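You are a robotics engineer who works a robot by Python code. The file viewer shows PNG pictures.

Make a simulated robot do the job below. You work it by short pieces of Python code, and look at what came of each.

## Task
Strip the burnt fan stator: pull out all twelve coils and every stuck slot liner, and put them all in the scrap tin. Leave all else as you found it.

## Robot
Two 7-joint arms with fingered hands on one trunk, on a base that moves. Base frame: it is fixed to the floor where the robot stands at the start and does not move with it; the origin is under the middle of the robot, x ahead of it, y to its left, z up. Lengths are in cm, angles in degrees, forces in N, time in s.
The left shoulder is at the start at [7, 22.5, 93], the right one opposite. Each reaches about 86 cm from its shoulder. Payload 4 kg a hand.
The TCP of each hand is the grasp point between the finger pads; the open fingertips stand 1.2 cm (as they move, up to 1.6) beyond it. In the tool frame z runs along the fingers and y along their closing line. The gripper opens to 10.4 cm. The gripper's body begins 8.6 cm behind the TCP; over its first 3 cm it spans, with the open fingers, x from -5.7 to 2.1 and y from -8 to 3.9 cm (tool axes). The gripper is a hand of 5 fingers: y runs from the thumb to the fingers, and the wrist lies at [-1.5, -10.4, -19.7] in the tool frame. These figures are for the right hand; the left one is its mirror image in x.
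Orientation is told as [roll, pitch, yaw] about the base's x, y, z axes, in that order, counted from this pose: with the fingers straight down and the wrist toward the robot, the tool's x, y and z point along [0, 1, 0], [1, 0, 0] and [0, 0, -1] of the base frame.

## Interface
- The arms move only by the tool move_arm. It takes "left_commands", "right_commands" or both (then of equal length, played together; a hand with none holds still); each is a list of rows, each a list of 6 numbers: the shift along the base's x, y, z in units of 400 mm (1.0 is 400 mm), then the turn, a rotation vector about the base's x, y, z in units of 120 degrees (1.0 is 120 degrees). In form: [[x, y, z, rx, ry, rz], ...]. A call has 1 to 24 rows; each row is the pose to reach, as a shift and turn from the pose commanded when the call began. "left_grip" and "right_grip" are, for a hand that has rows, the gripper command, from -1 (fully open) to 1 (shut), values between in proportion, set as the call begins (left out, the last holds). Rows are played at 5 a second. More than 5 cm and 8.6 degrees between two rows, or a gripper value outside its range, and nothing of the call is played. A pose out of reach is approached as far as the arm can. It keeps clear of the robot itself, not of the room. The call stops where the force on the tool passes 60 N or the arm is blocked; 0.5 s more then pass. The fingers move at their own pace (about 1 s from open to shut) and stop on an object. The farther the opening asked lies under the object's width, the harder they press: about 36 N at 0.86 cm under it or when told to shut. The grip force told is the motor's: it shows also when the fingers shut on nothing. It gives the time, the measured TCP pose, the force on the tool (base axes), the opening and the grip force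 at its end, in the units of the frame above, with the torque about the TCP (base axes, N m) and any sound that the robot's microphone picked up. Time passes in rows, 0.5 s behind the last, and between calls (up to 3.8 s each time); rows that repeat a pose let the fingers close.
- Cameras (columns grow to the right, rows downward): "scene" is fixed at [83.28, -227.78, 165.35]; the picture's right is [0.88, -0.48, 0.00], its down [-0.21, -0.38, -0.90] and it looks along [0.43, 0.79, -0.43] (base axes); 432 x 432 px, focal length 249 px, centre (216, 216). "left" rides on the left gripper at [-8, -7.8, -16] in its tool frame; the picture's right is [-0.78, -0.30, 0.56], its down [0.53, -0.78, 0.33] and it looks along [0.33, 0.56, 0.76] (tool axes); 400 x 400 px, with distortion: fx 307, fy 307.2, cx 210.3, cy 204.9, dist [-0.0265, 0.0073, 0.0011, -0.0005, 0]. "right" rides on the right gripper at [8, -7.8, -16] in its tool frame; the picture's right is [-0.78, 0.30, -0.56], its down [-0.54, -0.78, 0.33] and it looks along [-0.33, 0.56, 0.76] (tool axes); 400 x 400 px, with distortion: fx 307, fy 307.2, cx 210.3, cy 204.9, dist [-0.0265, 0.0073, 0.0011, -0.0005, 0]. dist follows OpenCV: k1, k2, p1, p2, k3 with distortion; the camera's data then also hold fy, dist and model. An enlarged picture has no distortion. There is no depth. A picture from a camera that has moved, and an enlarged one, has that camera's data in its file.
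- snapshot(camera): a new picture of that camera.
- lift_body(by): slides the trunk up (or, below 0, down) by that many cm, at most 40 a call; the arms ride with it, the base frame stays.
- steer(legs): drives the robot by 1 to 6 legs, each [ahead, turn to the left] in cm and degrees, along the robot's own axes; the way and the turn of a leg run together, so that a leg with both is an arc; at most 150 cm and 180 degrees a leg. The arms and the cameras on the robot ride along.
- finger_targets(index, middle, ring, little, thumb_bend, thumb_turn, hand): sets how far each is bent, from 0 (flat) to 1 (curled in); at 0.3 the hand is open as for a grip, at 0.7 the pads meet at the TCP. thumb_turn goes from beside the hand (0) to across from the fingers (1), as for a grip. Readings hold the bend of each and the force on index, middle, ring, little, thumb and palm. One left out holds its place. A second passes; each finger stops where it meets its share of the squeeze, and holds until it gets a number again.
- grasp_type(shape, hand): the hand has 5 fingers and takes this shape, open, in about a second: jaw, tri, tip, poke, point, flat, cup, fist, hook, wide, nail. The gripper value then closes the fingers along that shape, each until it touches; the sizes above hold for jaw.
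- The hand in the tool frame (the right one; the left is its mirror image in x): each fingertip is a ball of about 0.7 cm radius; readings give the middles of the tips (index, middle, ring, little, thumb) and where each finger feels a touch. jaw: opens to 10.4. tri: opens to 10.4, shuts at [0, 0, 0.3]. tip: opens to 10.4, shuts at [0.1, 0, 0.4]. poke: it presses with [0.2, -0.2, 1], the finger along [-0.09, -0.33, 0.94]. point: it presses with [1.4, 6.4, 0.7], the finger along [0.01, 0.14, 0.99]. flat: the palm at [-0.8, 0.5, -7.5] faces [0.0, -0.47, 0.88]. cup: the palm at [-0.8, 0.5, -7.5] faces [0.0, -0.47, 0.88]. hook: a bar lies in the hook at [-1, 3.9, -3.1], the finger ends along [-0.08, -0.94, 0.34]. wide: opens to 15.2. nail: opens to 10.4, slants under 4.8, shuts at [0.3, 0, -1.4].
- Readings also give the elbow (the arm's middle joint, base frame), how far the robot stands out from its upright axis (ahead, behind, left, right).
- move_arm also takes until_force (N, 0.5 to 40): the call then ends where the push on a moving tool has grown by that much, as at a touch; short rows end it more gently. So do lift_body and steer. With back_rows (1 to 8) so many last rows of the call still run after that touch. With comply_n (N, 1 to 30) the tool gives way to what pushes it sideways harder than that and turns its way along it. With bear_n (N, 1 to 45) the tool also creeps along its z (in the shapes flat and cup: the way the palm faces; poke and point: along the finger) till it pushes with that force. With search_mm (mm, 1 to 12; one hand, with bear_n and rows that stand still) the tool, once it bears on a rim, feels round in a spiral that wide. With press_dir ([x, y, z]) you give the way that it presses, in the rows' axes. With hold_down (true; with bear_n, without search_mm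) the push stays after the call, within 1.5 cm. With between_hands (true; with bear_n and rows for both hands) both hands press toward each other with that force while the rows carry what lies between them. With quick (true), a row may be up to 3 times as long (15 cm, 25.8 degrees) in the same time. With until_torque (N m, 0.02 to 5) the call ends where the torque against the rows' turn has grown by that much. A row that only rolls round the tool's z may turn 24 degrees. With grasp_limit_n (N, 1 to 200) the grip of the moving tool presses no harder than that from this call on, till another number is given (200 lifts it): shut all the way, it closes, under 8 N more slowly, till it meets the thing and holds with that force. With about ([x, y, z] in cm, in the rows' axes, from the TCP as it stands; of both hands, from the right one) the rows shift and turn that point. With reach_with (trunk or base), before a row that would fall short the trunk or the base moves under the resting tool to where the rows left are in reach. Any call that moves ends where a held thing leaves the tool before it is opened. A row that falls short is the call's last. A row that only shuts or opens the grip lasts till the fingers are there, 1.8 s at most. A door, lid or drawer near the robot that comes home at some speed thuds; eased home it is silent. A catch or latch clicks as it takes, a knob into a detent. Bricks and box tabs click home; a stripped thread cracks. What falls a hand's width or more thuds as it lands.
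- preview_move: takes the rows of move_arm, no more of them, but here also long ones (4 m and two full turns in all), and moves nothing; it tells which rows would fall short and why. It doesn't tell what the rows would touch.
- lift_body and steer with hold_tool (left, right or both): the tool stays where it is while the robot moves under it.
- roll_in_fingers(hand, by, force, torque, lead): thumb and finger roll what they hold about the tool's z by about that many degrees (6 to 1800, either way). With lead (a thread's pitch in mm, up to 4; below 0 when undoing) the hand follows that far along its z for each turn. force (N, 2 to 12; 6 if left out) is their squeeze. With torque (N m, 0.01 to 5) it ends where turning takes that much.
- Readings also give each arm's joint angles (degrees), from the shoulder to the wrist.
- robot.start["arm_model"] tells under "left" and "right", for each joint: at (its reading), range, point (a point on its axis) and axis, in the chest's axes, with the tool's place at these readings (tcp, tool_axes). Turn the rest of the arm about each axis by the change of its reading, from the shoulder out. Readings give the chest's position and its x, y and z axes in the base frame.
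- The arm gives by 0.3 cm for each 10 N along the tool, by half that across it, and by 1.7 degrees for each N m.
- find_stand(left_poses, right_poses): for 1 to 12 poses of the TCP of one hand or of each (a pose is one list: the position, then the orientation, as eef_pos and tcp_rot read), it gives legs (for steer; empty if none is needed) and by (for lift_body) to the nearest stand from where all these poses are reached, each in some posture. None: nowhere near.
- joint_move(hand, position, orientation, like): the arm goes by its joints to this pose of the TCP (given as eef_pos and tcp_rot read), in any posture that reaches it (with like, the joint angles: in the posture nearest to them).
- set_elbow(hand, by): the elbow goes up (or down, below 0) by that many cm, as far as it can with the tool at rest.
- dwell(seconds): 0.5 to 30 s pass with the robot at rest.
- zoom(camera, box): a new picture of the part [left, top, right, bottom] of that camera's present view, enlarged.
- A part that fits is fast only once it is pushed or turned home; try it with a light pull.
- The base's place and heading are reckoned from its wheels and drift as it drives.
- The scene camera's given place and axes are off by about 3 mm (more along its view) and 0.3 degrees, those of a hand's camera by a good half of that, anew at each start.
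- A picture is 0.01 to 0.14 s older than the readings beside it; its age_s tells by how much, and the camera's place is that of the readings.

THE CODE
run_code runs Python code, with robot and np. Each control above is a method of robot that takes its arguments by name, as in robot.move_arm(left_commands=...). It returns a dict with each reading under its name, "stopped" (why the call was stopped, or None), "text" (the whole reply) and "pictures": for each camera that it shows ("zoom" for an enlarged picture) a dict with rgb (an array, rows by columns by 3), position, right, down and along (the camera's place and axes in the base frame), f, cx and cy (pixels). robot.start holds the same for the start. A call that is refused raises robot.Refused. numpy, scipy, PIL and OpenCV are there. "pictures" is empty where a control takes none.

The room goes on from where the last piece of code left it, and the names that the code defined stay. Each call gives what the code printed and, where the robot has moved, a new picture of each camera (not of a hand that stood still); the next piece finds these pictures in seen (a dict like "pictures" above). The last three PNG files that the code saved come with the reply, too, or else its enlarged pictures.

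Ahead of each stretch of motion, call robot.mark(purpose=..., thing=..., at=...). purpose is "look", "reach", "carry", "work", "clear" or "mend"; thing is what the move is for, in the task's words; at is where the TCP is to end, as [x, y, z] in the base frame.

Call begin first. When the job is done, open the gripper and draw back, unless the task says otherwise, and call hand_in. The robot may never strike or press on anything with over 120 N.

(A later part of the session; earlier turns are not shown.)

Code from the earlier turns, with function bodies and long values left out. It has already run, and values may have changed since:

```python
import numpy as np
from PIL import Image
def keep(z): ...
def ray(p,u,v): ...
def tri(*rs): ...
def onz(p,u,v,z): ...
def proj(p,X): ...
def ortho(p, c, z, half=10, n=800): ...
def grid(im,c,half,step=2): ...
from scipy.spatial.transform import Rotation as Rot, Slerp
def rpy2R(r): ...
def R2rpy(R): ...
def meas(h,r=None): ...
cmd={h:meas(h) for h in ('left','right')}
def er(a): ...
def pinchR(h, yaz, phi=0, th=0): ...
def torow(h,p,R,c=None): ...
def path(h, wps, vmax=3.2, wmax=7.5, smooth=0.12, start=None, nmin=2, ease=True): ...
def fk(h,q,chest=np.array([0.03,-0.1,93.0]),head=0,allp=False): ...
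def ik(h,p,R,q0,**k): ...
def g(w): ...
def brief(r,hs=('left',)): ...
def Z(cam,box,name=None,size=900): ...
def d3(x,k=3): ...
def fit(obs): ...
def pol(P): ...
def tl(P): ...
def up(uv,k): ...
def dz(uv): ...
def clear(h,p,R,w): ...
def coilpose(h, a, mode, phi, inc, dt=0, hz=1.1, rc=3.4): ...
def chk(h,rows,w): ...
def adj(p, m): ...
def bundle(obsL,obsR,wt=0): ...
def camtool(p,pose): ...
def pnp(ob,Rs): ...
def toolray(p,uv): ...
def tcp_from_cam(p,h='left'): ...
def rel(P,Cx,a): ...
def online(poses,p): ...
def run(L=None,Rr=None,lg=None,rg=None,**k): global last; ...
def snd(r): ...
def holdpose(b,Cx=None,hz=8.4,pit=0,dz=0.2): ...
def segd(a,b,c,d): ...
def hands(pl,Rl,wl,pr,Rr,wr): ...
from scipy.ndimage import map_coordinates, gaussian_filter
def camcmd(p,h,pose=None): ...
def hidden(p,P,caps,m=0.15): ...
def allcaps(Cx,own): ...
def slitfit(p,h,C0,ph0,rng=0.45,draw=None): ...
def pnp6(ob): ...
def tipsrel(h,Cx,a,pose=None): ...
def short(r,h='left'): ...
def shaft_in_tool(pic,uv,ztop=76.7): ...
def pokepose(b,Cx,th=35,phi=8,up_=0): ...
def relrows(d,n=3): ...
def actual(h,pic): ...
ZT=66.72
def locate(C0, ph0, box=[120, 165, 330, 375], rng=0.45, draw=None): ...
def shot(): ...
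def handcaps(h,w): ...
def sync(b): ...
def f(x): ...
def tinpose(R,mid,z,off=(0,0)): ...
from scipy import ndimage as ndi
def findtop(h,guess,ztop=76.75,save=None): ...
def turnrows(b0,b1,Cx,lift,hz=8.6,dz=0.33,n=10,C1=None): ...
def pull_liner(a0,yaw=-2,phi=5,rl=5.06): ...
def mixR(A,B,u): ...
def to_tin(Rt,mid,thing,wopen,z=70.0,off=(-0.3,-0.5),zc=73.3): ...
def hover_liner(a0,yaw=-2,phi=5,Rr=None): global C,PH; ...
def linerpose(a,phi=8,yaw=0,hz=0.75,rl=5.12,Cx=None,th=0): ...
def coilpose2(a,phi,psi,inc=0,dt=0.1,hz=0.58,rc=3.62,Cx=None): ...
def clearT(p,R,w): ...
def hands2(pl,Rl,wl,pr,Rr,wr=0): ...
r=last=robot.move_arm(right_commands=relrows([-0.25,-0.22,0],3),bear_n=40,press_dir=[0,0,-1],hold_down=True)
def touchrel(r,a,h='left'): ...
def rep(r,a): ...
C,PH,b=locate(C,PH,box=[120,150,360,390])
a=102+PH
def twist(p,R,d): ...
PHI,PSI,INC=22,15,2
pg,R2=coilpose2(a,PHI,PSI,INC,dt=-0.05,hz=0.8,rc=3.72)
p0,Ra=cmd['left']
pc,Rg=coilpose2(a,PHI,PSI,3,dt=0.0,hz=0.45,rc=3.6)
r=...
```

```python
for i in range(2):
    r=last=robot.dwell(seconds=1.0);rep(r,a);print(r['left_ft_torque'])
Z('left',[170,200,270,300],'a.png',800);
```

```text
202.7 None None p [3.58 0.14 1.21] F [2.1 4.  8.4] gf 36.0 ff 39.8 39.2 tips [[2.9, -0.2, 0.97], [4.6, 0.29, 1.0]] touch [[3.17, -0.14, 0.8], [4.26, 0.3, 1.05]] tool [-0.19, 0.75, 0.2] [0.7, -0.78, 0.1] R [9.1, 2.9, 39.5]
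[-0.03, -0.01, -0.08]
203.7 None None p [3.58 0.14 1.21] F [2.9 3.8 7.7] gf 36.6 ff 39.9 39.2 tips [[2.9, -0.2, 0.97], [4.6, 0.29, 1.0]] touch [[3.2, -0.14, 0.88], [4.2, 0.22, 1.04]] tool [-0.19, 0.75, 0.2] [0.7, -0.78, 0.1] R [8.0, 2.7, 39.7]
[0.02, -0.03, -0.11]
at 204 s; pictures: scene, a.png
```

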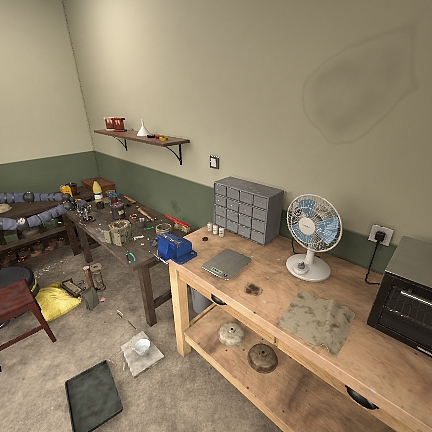

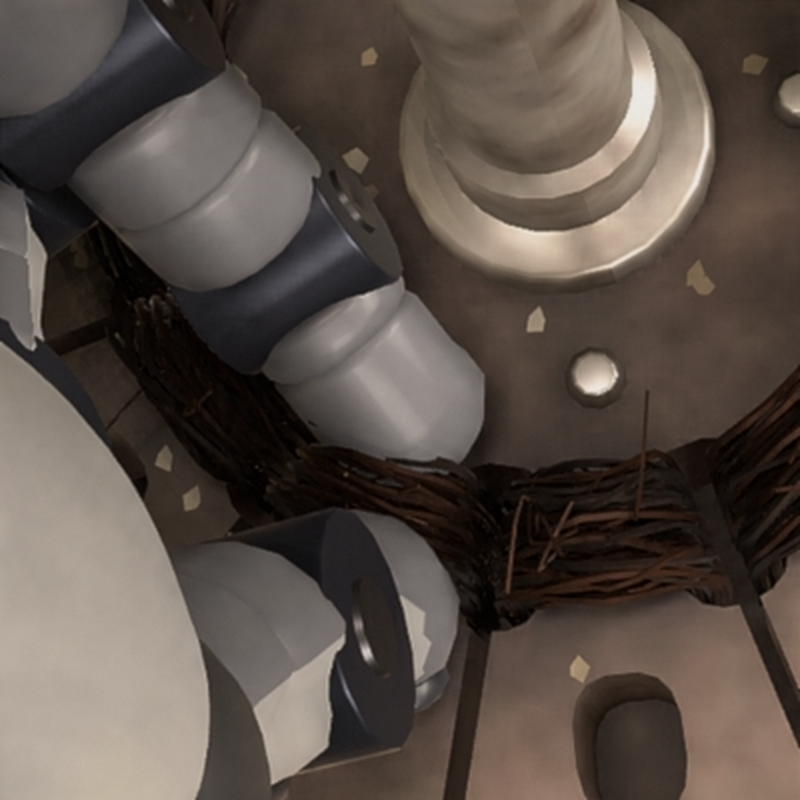

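```python
for d in (33,38,43):
    p,R=twist(pc,Rg,d);print(d,hands2(p+[0,0,0.7],R,0.2,*cmd['right']),hands2(p+[0,0,4],R,0.2,*cmd['right']))
Rt=twist(pc,Rg,39)[1]
r=run(L=[(pc+[0,0,0.3],Rt)]);rep(r,a);print(r['left_ft_torque'])
F=np.array(r['left_wrist_force']);p0=pc+np.r_[np.clip(F[:2]/20,-.3,.3),0]
for z in (1.4,2.0,2.4,2.8,3.2,3.6,4.0):
    r=run(L=[(p0+[0,0,z],Rt)]);rep(r,a);print(r['left_ft_torque'])
    if r['stopped'] or r.get('heard') or r['left_finger forces'][0]<3:break
    if max(t[2] for t in tipsrel('left',C,a,meas('left')))>1.4:break
Z('left',[170,200,270,300],'a.png',800);Z('right',[10,290,120,400],'b.png',800);
```

```text
33 (1.5, 22, 20) (2.6, 20, 2)
38 (0.7, 22, 20) (2.8, 20, 2)
43 (-0.1, 22, 20) (2.3, 22, 20)
204.3 None None p [ 3.46 -0.08  1.03] F [-3.6  2.3  0.1] gf 35.7 ff 37.1 32.3 tips [[3.28, 0.05, 1.15], [4.63, -0.47, 0.78]] touch [[3.28, 0.01, 0.88], [4.2, -0.49, 0.79]] tool [-0.25, -0.01, -0.04] [1.2, -0.36, -0.07] R [4.0, 2.7, 39.6]
[0.02, 0.05, 0.23]
205.1 None None p [3.65 0.06 1.24] F [ -2.    1.6 -13.7] gf 35.8 ff 33.6 28.6 tips [[3.32, 0.09, 1.21], [4.81, -0.38, 1.15]] touch [[3.43, 0.06, 1.07], [4.31, -0.44, 1.15]] tool [-0.27, 0.18, 0.08] [1.17, -0.34, -0.23] R [3.3, 2.6, 42.5]
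[0.0, 0.02, 0.22]
205.8 None None p [3.55 0.04 1.47] F [ -1.2  -0.1 -20.2] gf 36.0 ff 38.3 13.1 tips [[3.16, 0.11, 1.43], [4.48, -0.96, 1.36]] touch [[3.28, -0.24, 0.88], [4.16, -0.76, 1.18]] tool [-0.33, 0.19, 0.12] [1.29, 0.23, -0.38] R [2.9, 2.0, 42.9]
[-0.05, -0.1, 0.21]
at 206 s; pictures: scene, left, a.png, b.png
```

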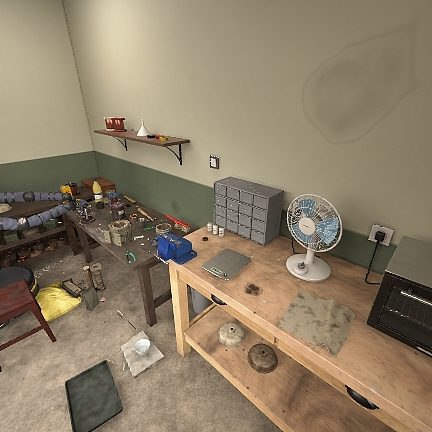

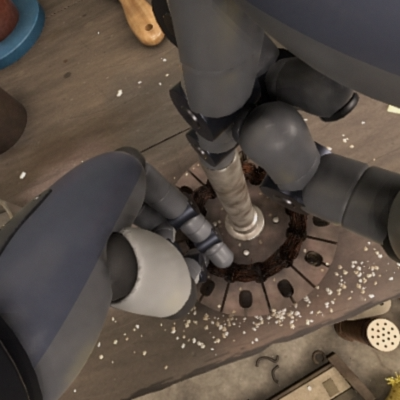

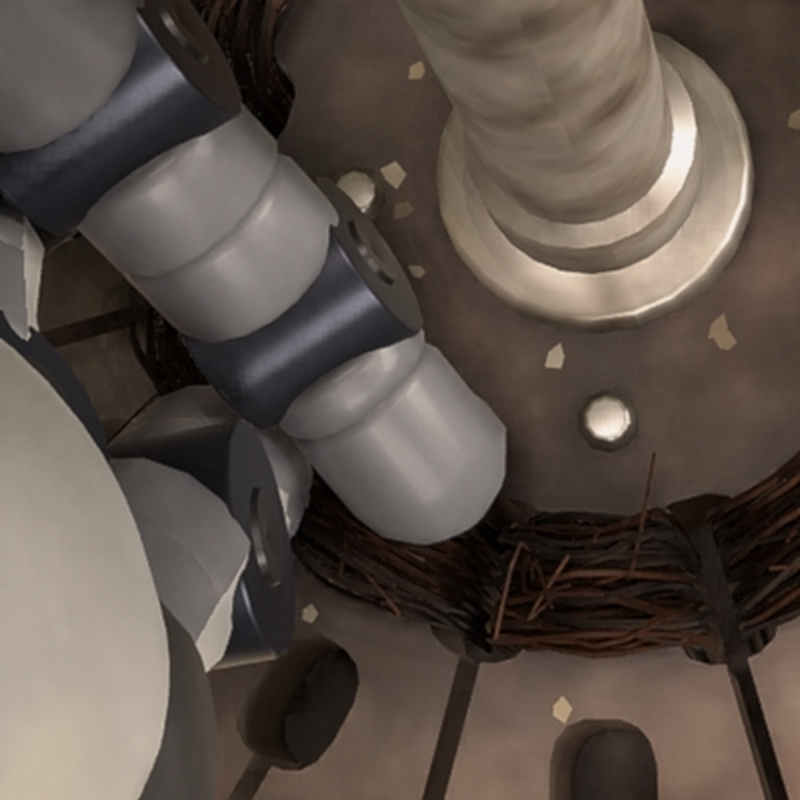

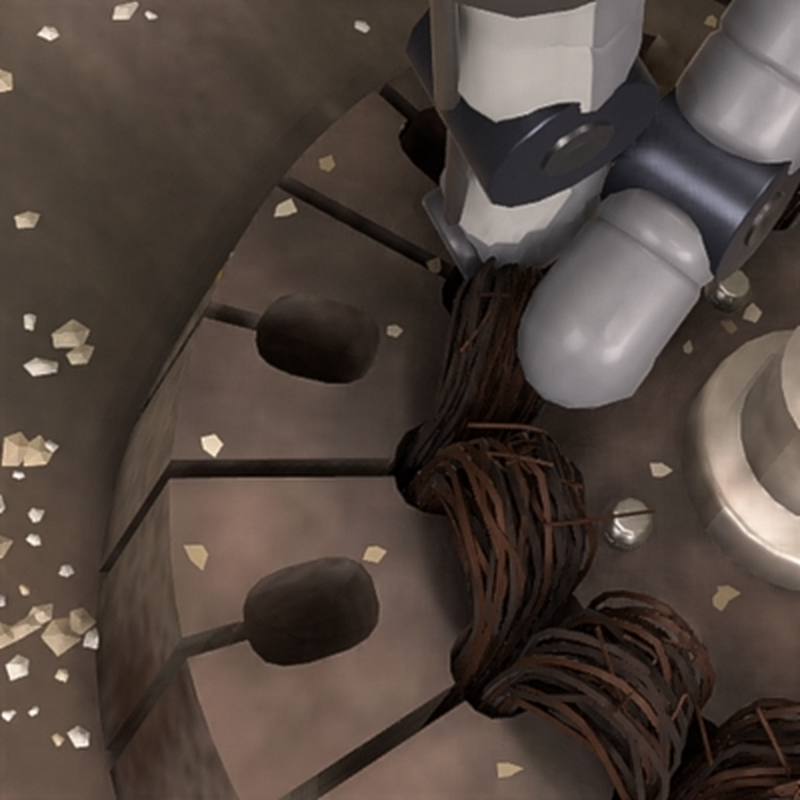

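```python
pic=Z('left',[120,150,360,390]);pa_=actual('left',pic)
f=slitfit(camcmd(pic,'left',pa_),'left',np.array([C[0],C[1],ZT]),PH,rng=0.6,draw='a.png')
Cs=C.copy();C=f[0];a=102+f[1];rep(last,a);print(last['left_touch'],last['left_finger forces'],last['right_eef_pos'],last['right_touch'])
Z('right',[50,315,110,375],'b.png',900);Z('scene',[78,206,98,226],'c.png',900);
```

```text
fit [78.55  2.22 44.57] n 10 inl 10 sd [0.02 0.02 0.13]
205.8 None None p [3.31 0.07 1.47] F [ -1.2  -0.1 -20.2] gf 36.0 ff 38.3 13.1 tips [[2.91, 0.14, 1.43], [4.24, -0.92, 1.36]] touch [[3.03, -0.21, 0.88], [3.91, -0.73, 1.18]] tool [-0.33, 0.19, 0.12] [1.29, 0.23, -0.38] R [2.9, 2.0, 42.9]
[[0.12, 0.5, 0.49], None, None, None, [0.99, 0.31, -0.1]] [38.3, 0.0, 0.1, 0.0, 13.1, 0.0] [78.57, 1.93, 77.43] [[-0.07, 0.11, 0.82], None, None, None, None]
at 206 s; pictures: a.png, b.png, c.png
```

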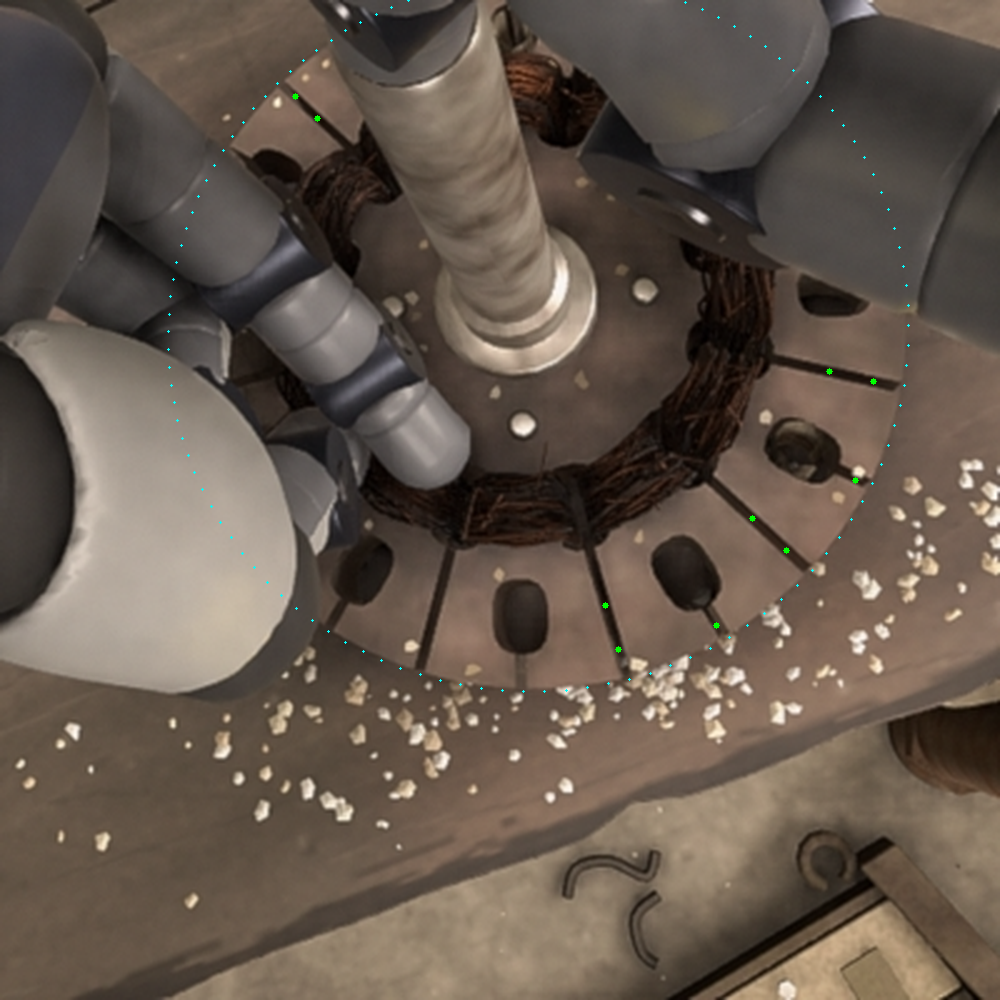

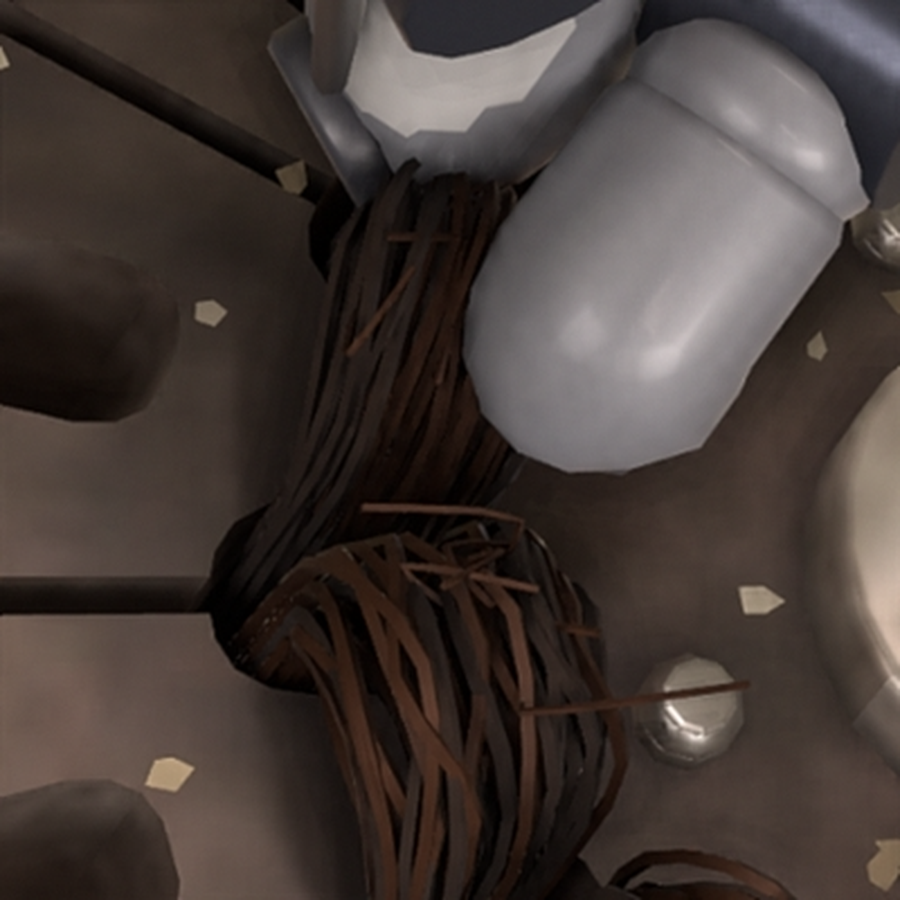

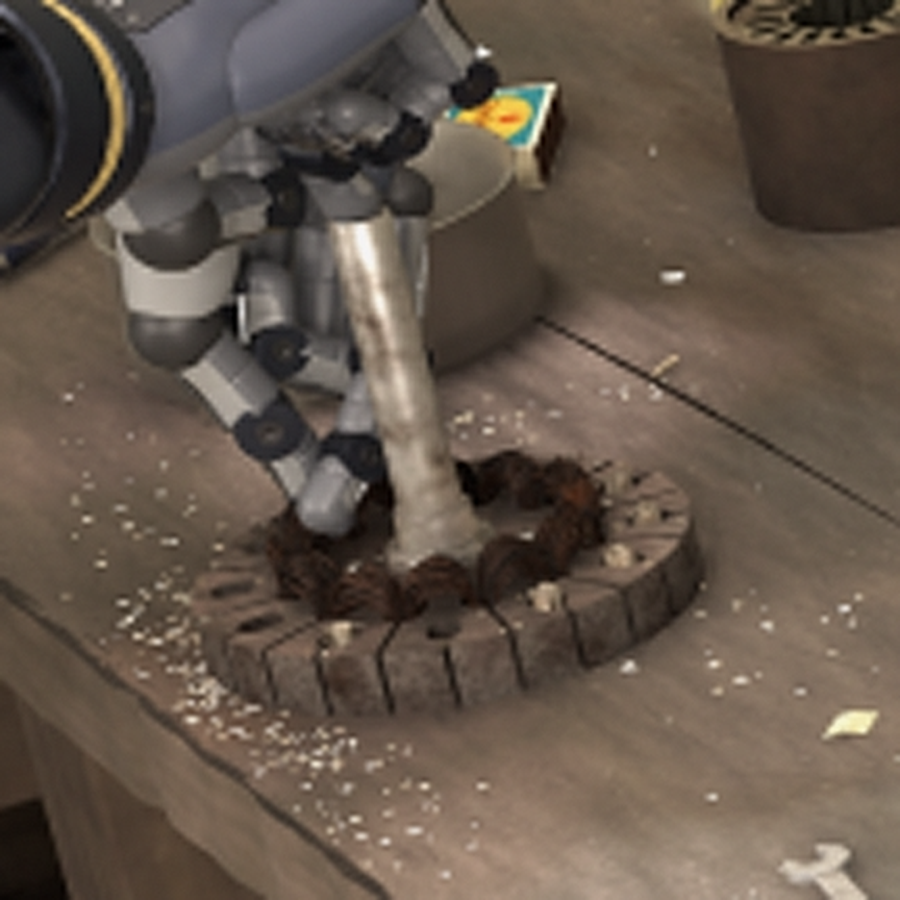

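```python
for z in (2.4,2.8,3.2,3.6,4.0):
    r=run(L=[(p0+[0,0,z],Rt)]);rep(r,a);print(r['left_ft_torque'])
    if r['stopped'] or r.get('heard') or r['left_finger forces'][0]<3:break
Z('left',[170,200,270,300],'a.png',800);Z('right',[10,290,120,400],'b.png',800);
```

```text
206.9 stopped in row 1 (left hand): the held thing left the tool;  pop, thud, thud p [ 3.26 -0.3   3.56] F [ 0.7  0.4 -0.8] gf 20.6 ff 0.1 0.1 tips [[3.47, 0.57, 3.84], [3.53, -0.93, 3.32]] touch [] tool [-0.4, -0.85, 0.01] [0.62, 0.37, -0.04] R [5.5, 1.2, 39.5]
[-0.04, 0.03, -0.02]
at 209 s; pictures: scene, left, a.png, b.png
```

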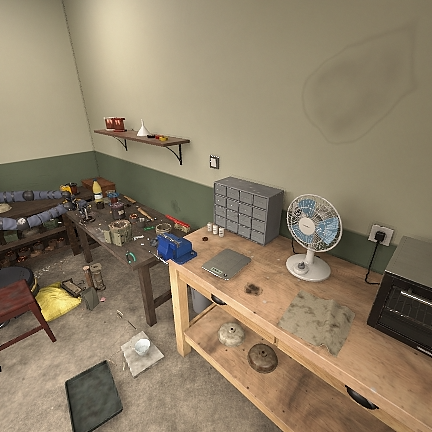

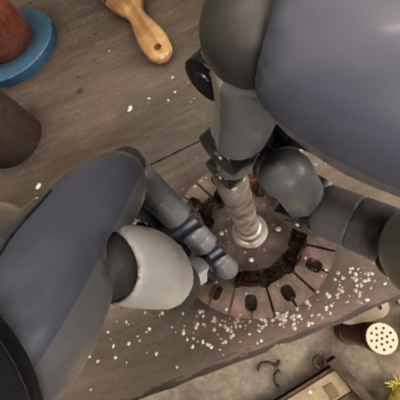

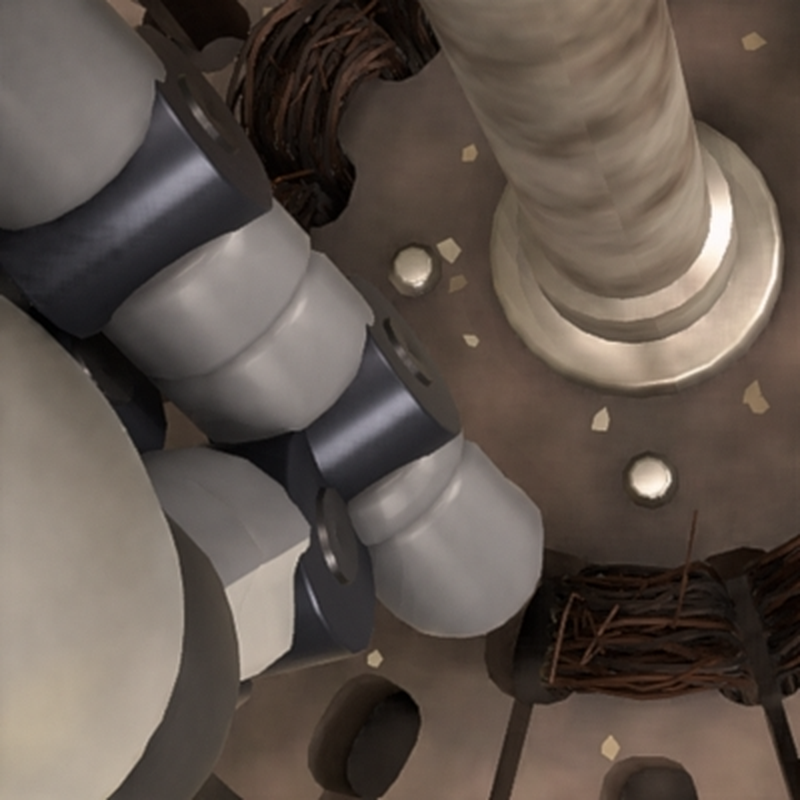

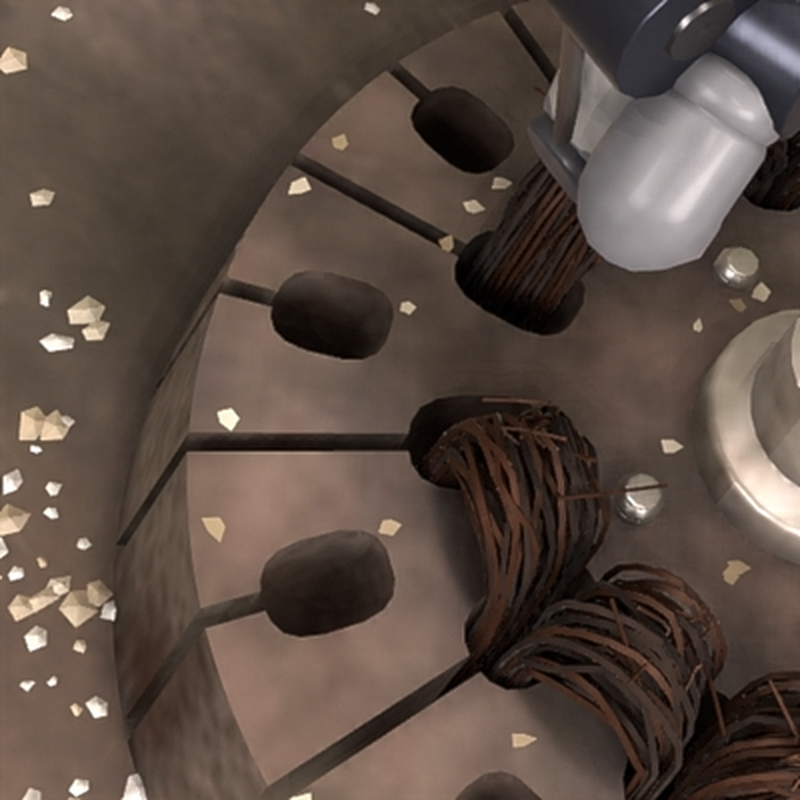

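```python
cmd['left']=(meas('left')[0],Rt)
S=robot.snapshot(camera='scene')['pictures']['scene']
Z('scene',[0,170,130,300],'a.png',1100)
Z('scene',[0,250,150,400],'b.png',1100)
p=robot.snapshot(camera='right')['pictures']['right'];q=robot.snapshot(camera='left')['pictures']['left']
Image.fromarray(np.hstack([q['rgb'],p['rgb']])).resize((1800,900),Image.LANCZOS).save('c.png')
```

```text
at 214 s; pictures: a.png, b.png, c.png
```

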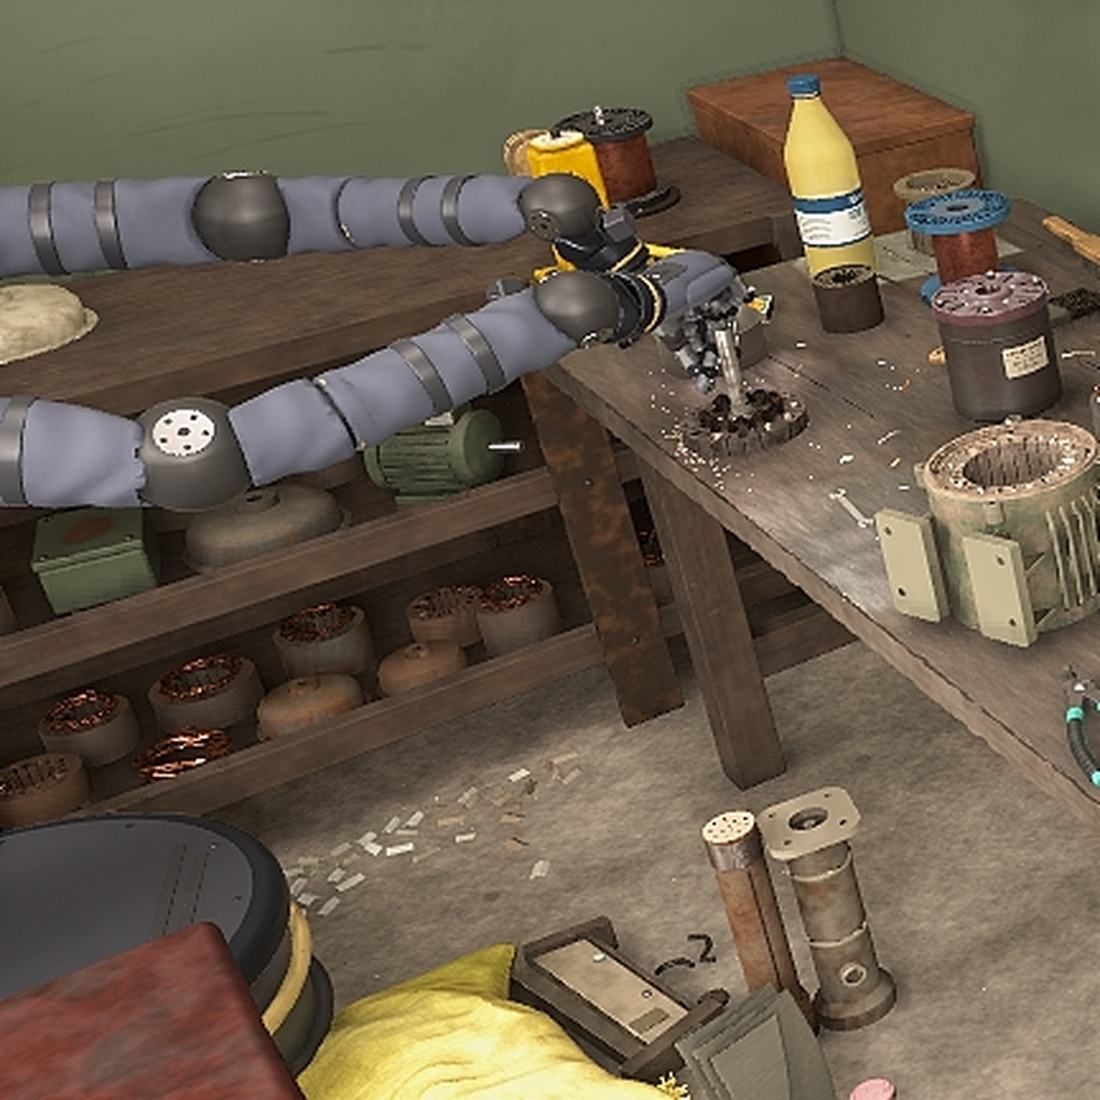

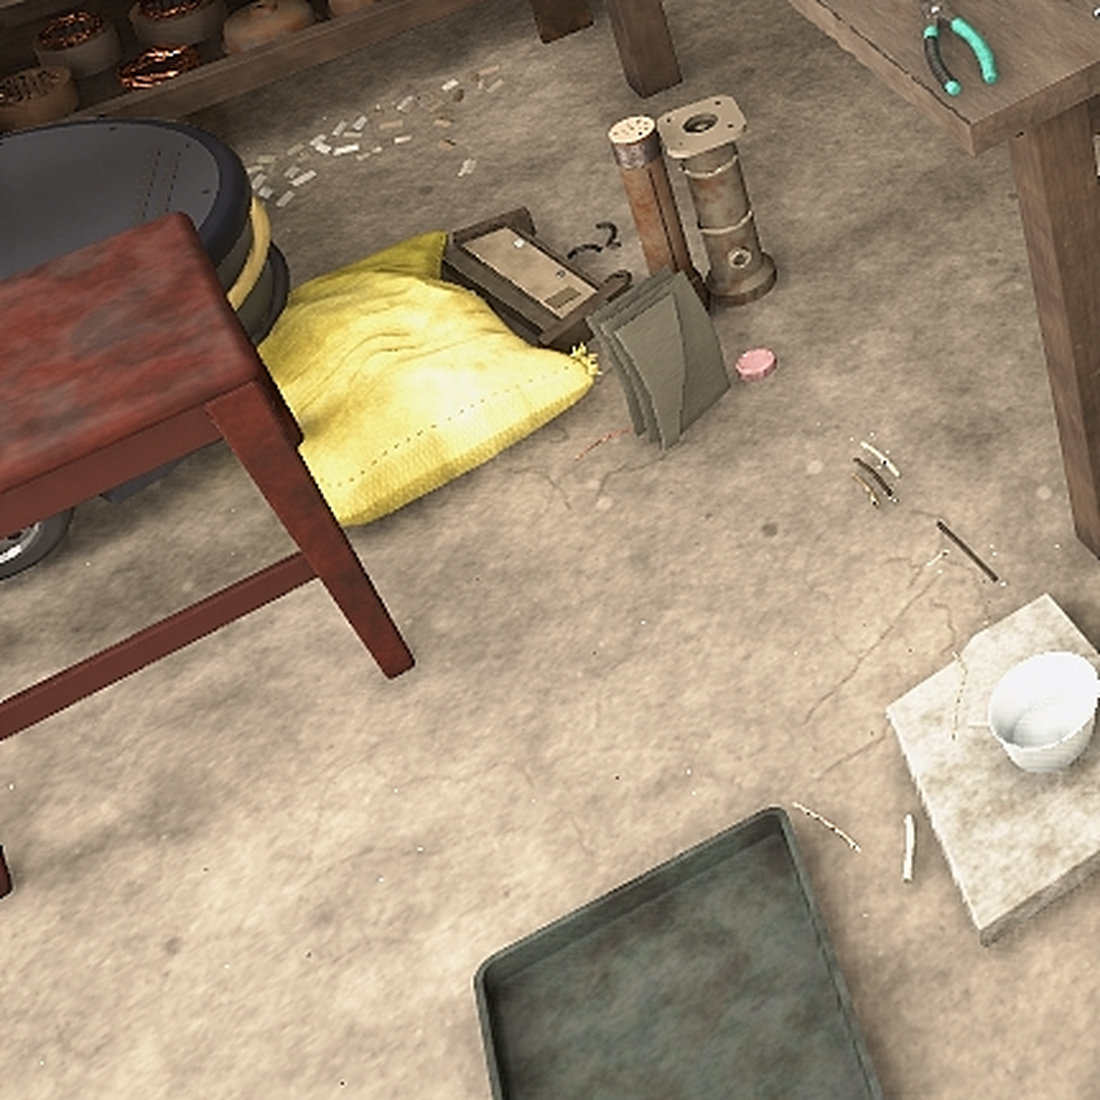

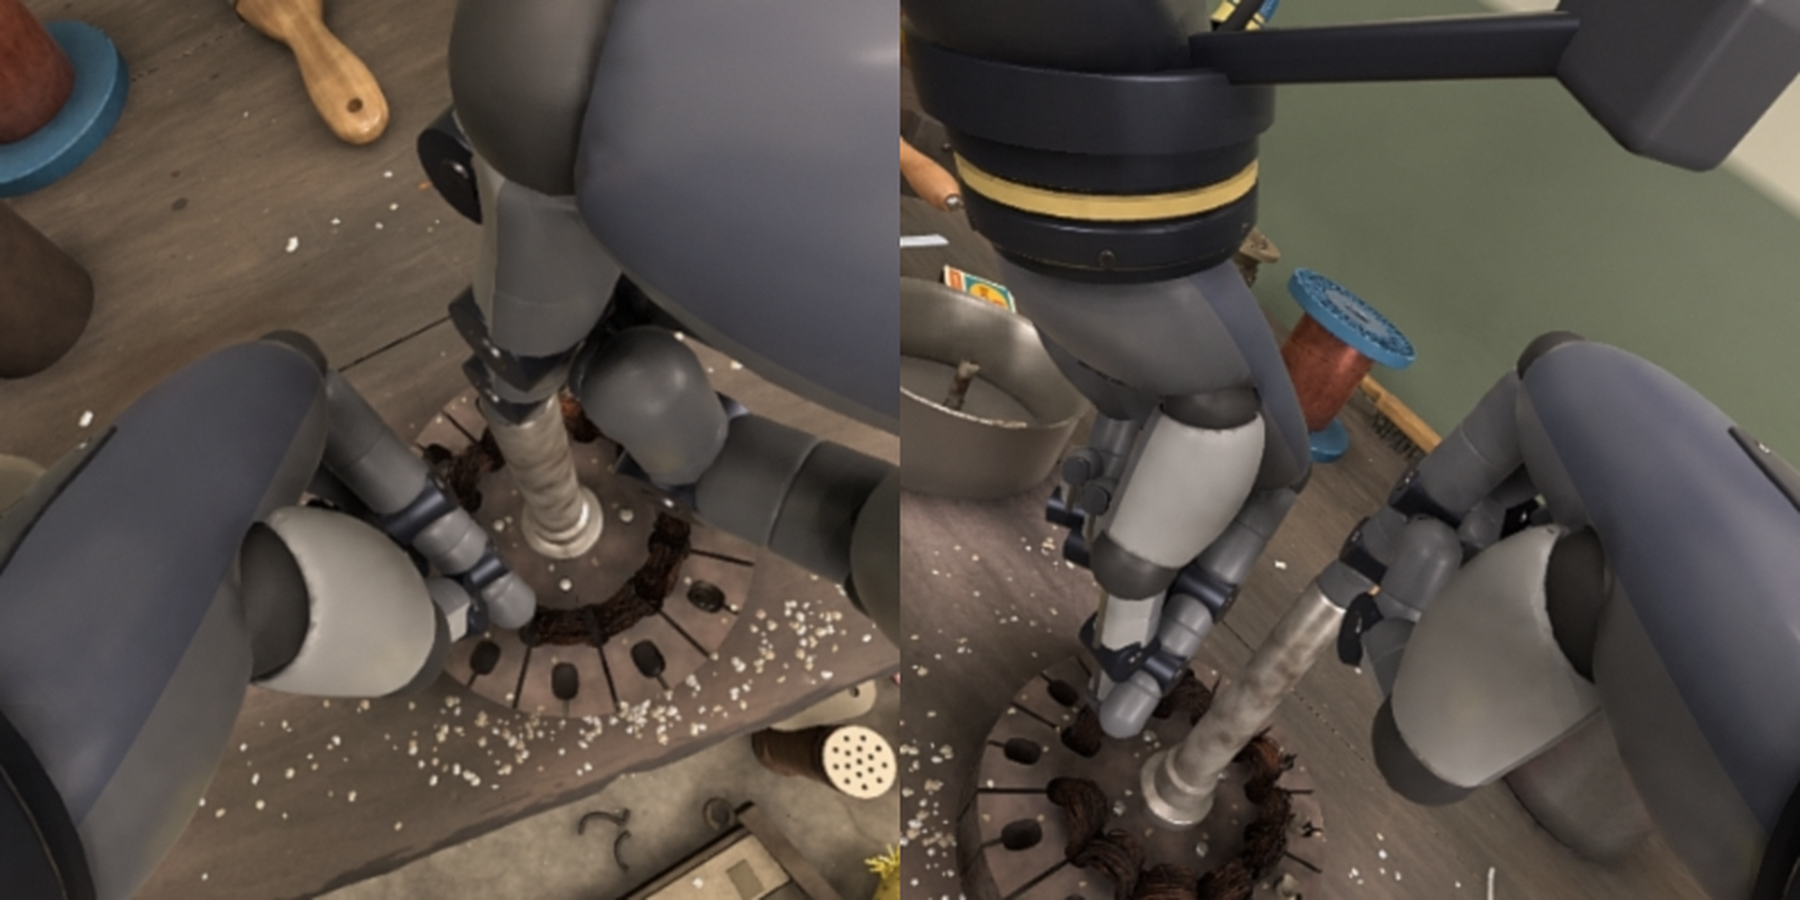

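```python
S0=robot.start['pictures']['scene']['rgb'].astype(float)
Ss=np.mean([robot.snapshot(camera='scene')['pictures']['scene']['rgb'].astype(float) for i in range(4)],0)
k=np.median(S0[S0>30]/np.maximum(Ss[S0>30],1));print(k)
D=gaussian_filter((S0-k*Ss).mean(2),0.7)
im=np.clip(128+D*4,0,255).astype(np.uint8)
Image.fromarray(im).resize((1296,1296),Image.NEAREST).save('a.png')
mx=ndi.maximum_filter(np.abs(D),7);pk=[(round(float(D[i,j]),1),j,i) for i,j in zip(*np.where((np.abs(D)==mx)&(np.abs(D)>7)))]
print(sorted(pk,key=lambda t:(t[2],t[1])))
```

```text
1.0
[(-8.7, np.int64(47), np.int64(174)), (-54.6, np.int64(34), np.int64(175)), (-53.4, np.int64(38), np.int64(176)), (-54.7, np.int64(35), np.int64(180)), (75.6, np.int64(44), np.int64(185)), (34.9, np.int64(56), np.int64(186)), (7.7, np.int64(76), np.int64(186)), (-44.1, np.int64(30), np.int64(187)), (12.5, np.int64(71), np.int64(187)), (-53.0, np.int64(19), np.int64(192)), (-26.8, np.int64(37), np.int64(192)), (-61.5, np.int64(56), np.int64(193)), (-62.0, np.int64(52), np.int64(194)), (-44.8, np.int64(28), np.int64(195)), (-19.4, np.int64(0), np.int64(196)), (-39.9, np.int64(6), np.int64(196)), (-54.5, np.int64(12), np.int64(196)), (-34.2, np.int64(37), np.int64(197)), (87.3, np.int64(68), np.int64(197)), (8.2, np.int64(110), np.int64(197)), (93.9, np.int64(73), np.int64(198)), (10.2, np.int64(92), np.int64(200)), (78.5, np.int64(25), np.int64(201)), (15.1, np.int64(130), np.int64(201)), (-8.9, np.int64(115), np.int64(205)), (-10.2, np.int64(120), np.int64(205)), (67.2, np.int64(23), np.int64(206)), (-70.8, np.int64(67), np.int64(206)), (148.3, np.int64(83), np.int64(207)), (-38.7, np.int64(33), np.int64(208)), (42.1, np.int64(74), np.int64(208)), (72.8, np.int64(39), np.int64(209)), (-97.4, np.int64(55), np.int64(209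)), (22.7, np.int64(127), np.int64(211)), (66.8, np.int64(16), np.int64(212)), (-97.9, np.int64(39), np.int64(215)), (123.9, np.int64(60), np.int64(216)), (88.4, np.int64(12), np.int64(217)), (-67.5, np.int64(49), np.int64(217)), (-7.4, np.int64(132), np.int64(217)), (-105.6, np.int64(33), np.int64(219)), (-7.3, np.int64(143), np.int64(219)), (-95.4, np.int64(39), np.int64(220)), (-163.9, np.int64(23), np.int64(221)), (96.9, np.int64(62), np.int64(221)), (47.0, np.int64(80), np.int64(222)), (54.1, np.int64(92), np.int64(222)), (-102.9, np.int64(0), np.int64(223)), (62.1, np.int64(84), np.int64(223)), (96.8, np.int64(45), np.int64(225)), (-11.9, np.int64(109), np.int64(225)), (8.3, np.int64(164), np.int64(225)), (-63.1, np.int64(15), np.int64(226)), (112.5, np.int64(1), np.int64(231)), (-8.5, np.int64(40), np.int64(233)), (-18.6, np.int64(90), np.int64(234)), (65.7, np.int64(0), np.int64(238)), (-7.8, np.int64(57), np.int64(248)), (9.6, np.int64(48), np.int64(250)), (-7.7, np.int64(42), np.int64(254)), (-7.7, np.int64(70), np.int64(256)), (10.0, np.int64(1), np.int64(264)), (11.2, np.int64(8), np.int64(266)), (-10.6, np.int64(47), np.int64(268)), (22.7, np.int64(84), np.int64(268)), (-11.8, np.int64(40), np.int64(272)), (-13.1, np.int64(67), np.int64(278)), (-14.4, np.int64(56), np.int64(281)), (13.4, np.int64(84), np.int64(282)), (14.6, np.int64(86), np.int64(286)), (7.9, np.int64(40), np.int64(288)), (-7.0, np.int64(74), np.int64(294)), (27.1, np.int64(79), np.int64(297)), (8.7, np.int64(100), np.int64(300)), (-7.3, np.int64(0), np.int64(312)), (7.2, np.int64(7), np.int64(329))]
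at 218 s; pictures: a.png
```

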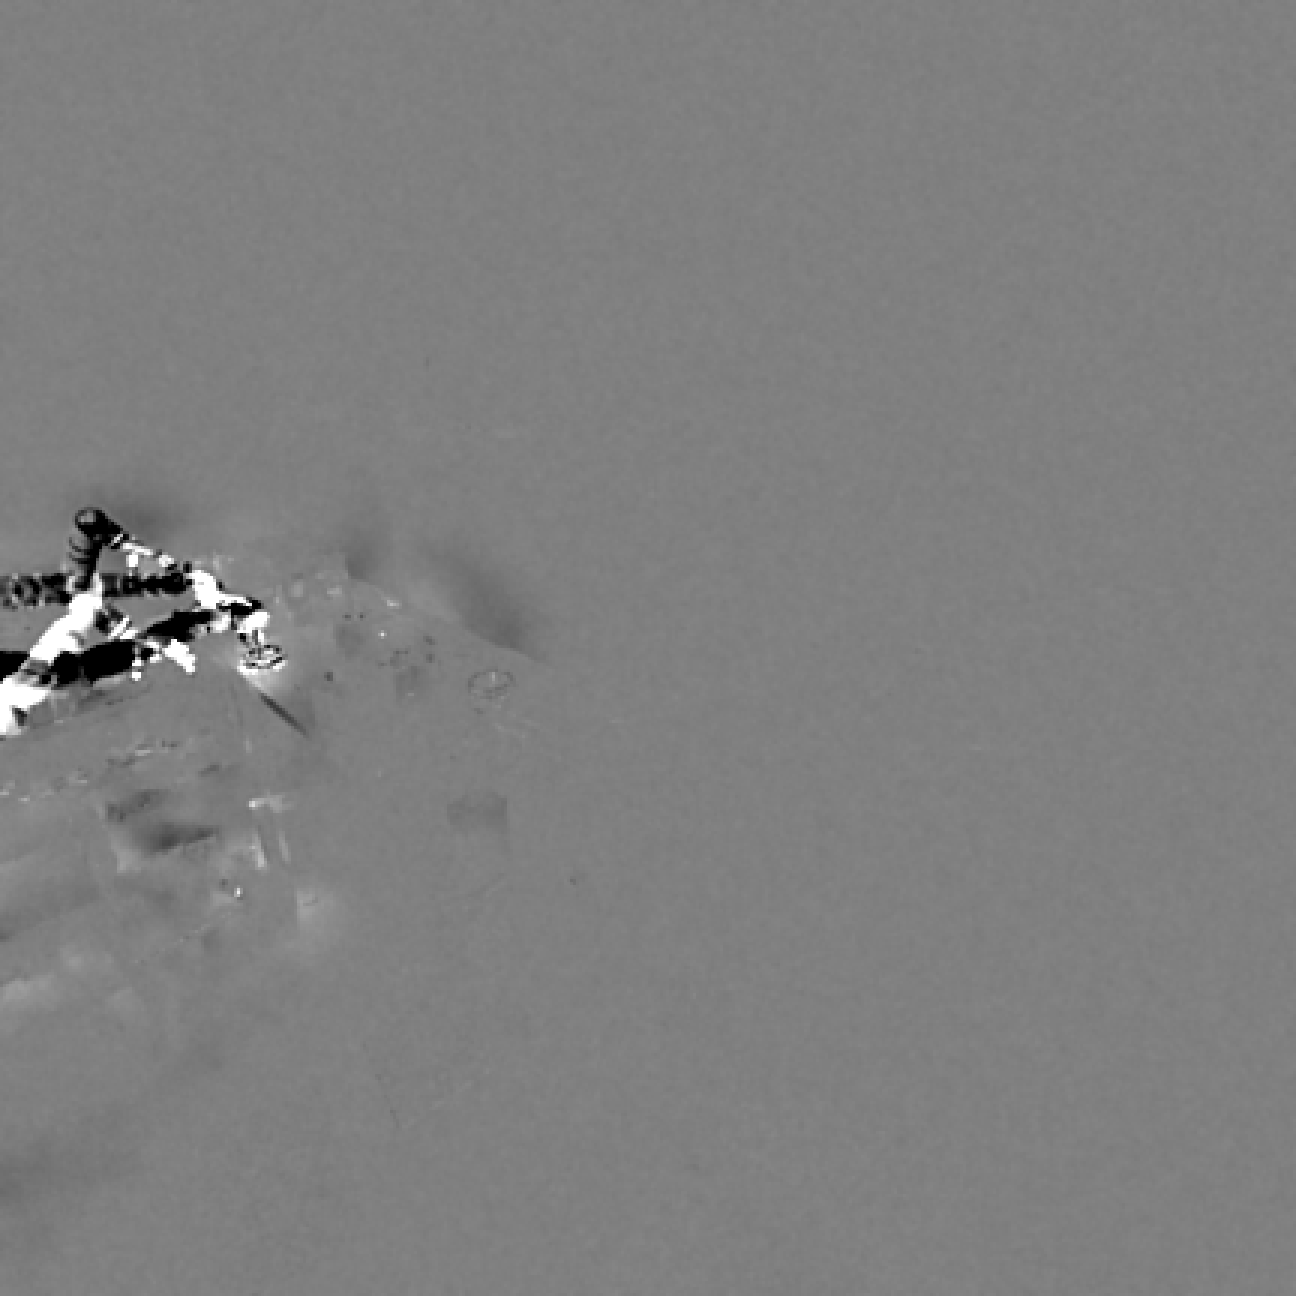

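```python
A=Z('scene',[63,281,95,313],'a.png',900)
B=Z('scene',[111,195,143,227],'b.png',900)
def crop(im,u,v,h=16): return np.array(Image.fromarray(im[v-h:v+h,u-h:u+h].astype(np.uint8)).resize((450,450),Image.BICUBIC))
Image.fromarray(np.vstack([np.hstack([crop(S0,79,297),crop(Ss,79,297)]),np.hstack([crop(S0,127,211),crop(Ss,127,211)])])).save('c.png')
print(onz(S,[79.3,297],1) if True else 0, onz(S,[127.3,211.5],66))
```

```text
Traceback (most recent call last):
  File "code115", line 5, in <module>
    print(onz(S,[79.3,297],1) if True else 0, onz(S,[127.3,211.5],66))
          ~~~^^^^^^^^^^^^^^^^
TypeError: onz() missing 1 required positional argument: 'z'
at 221 s; pictures: a.png, b.png, c.png
```

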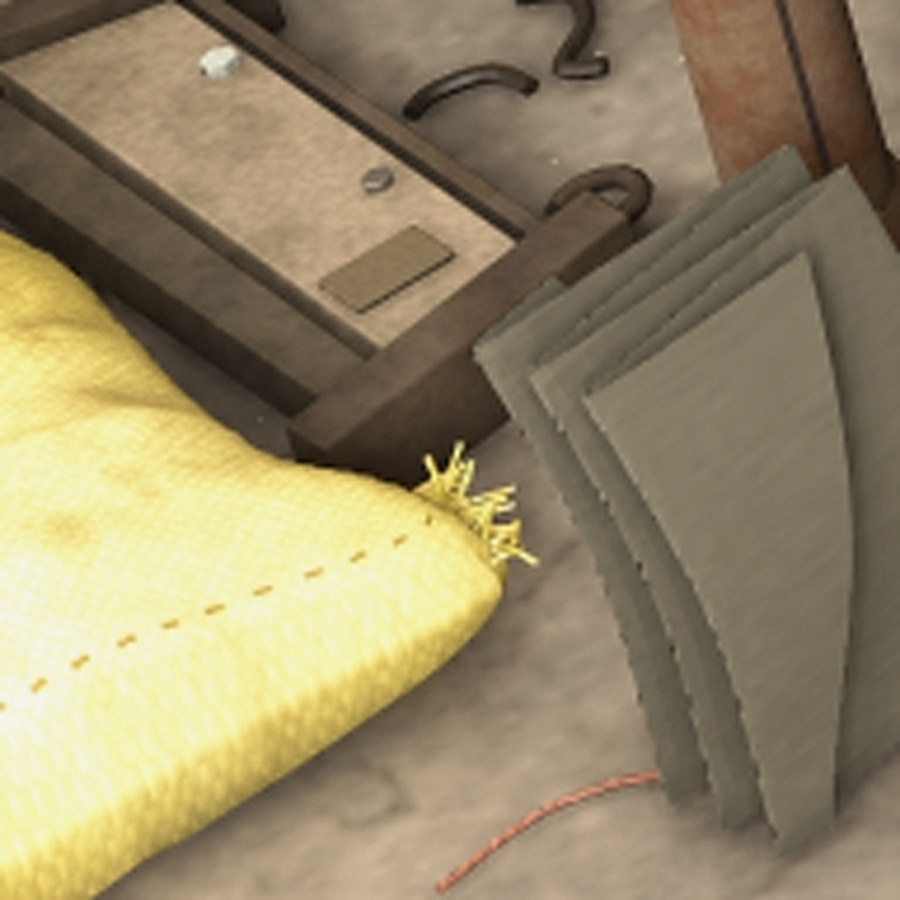

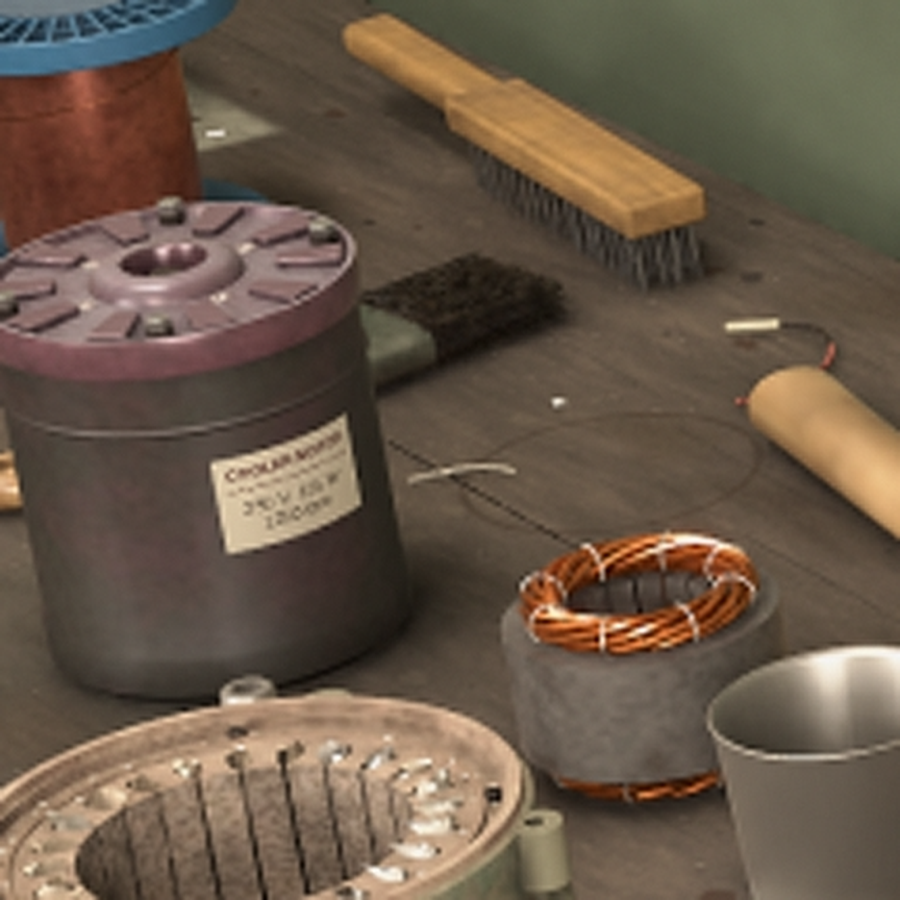

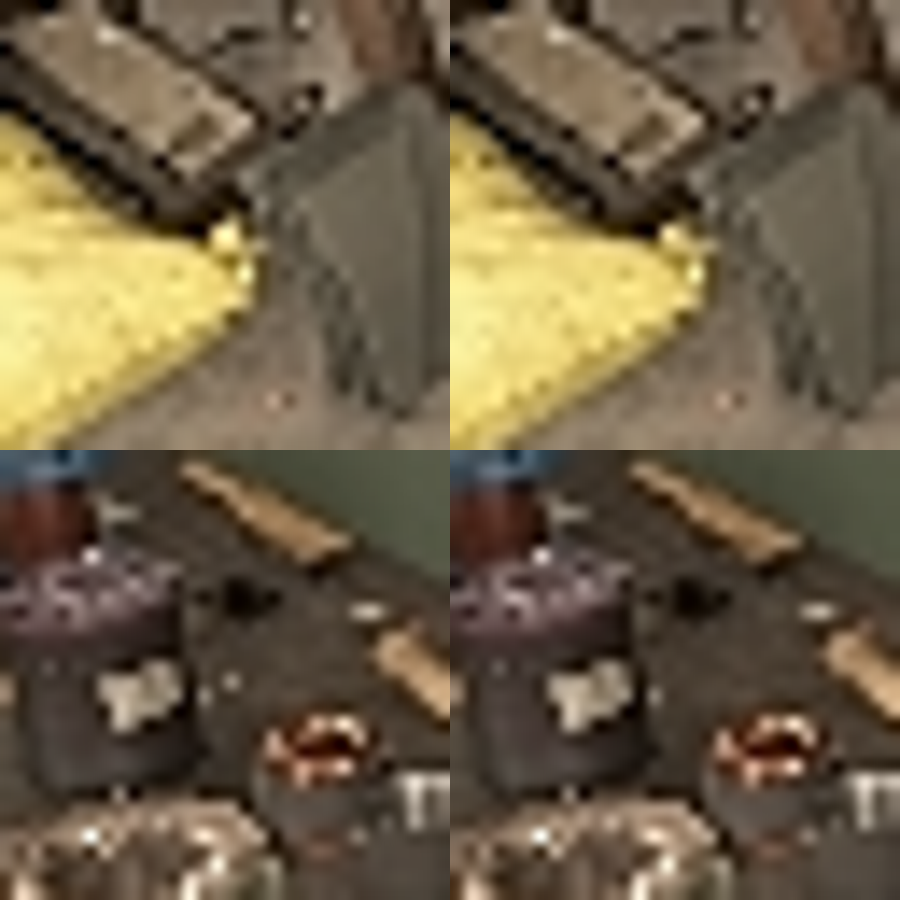

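```python
Z('scene',[0,240,60,300],'a.png',1200)
Z('scene',[45,235,105,295],'b.png',1200)
Z('scene',[55,185,105,235],'c.png',1200)
```

```text
at 225 s; pictures: a.png, b.png, c.png
```

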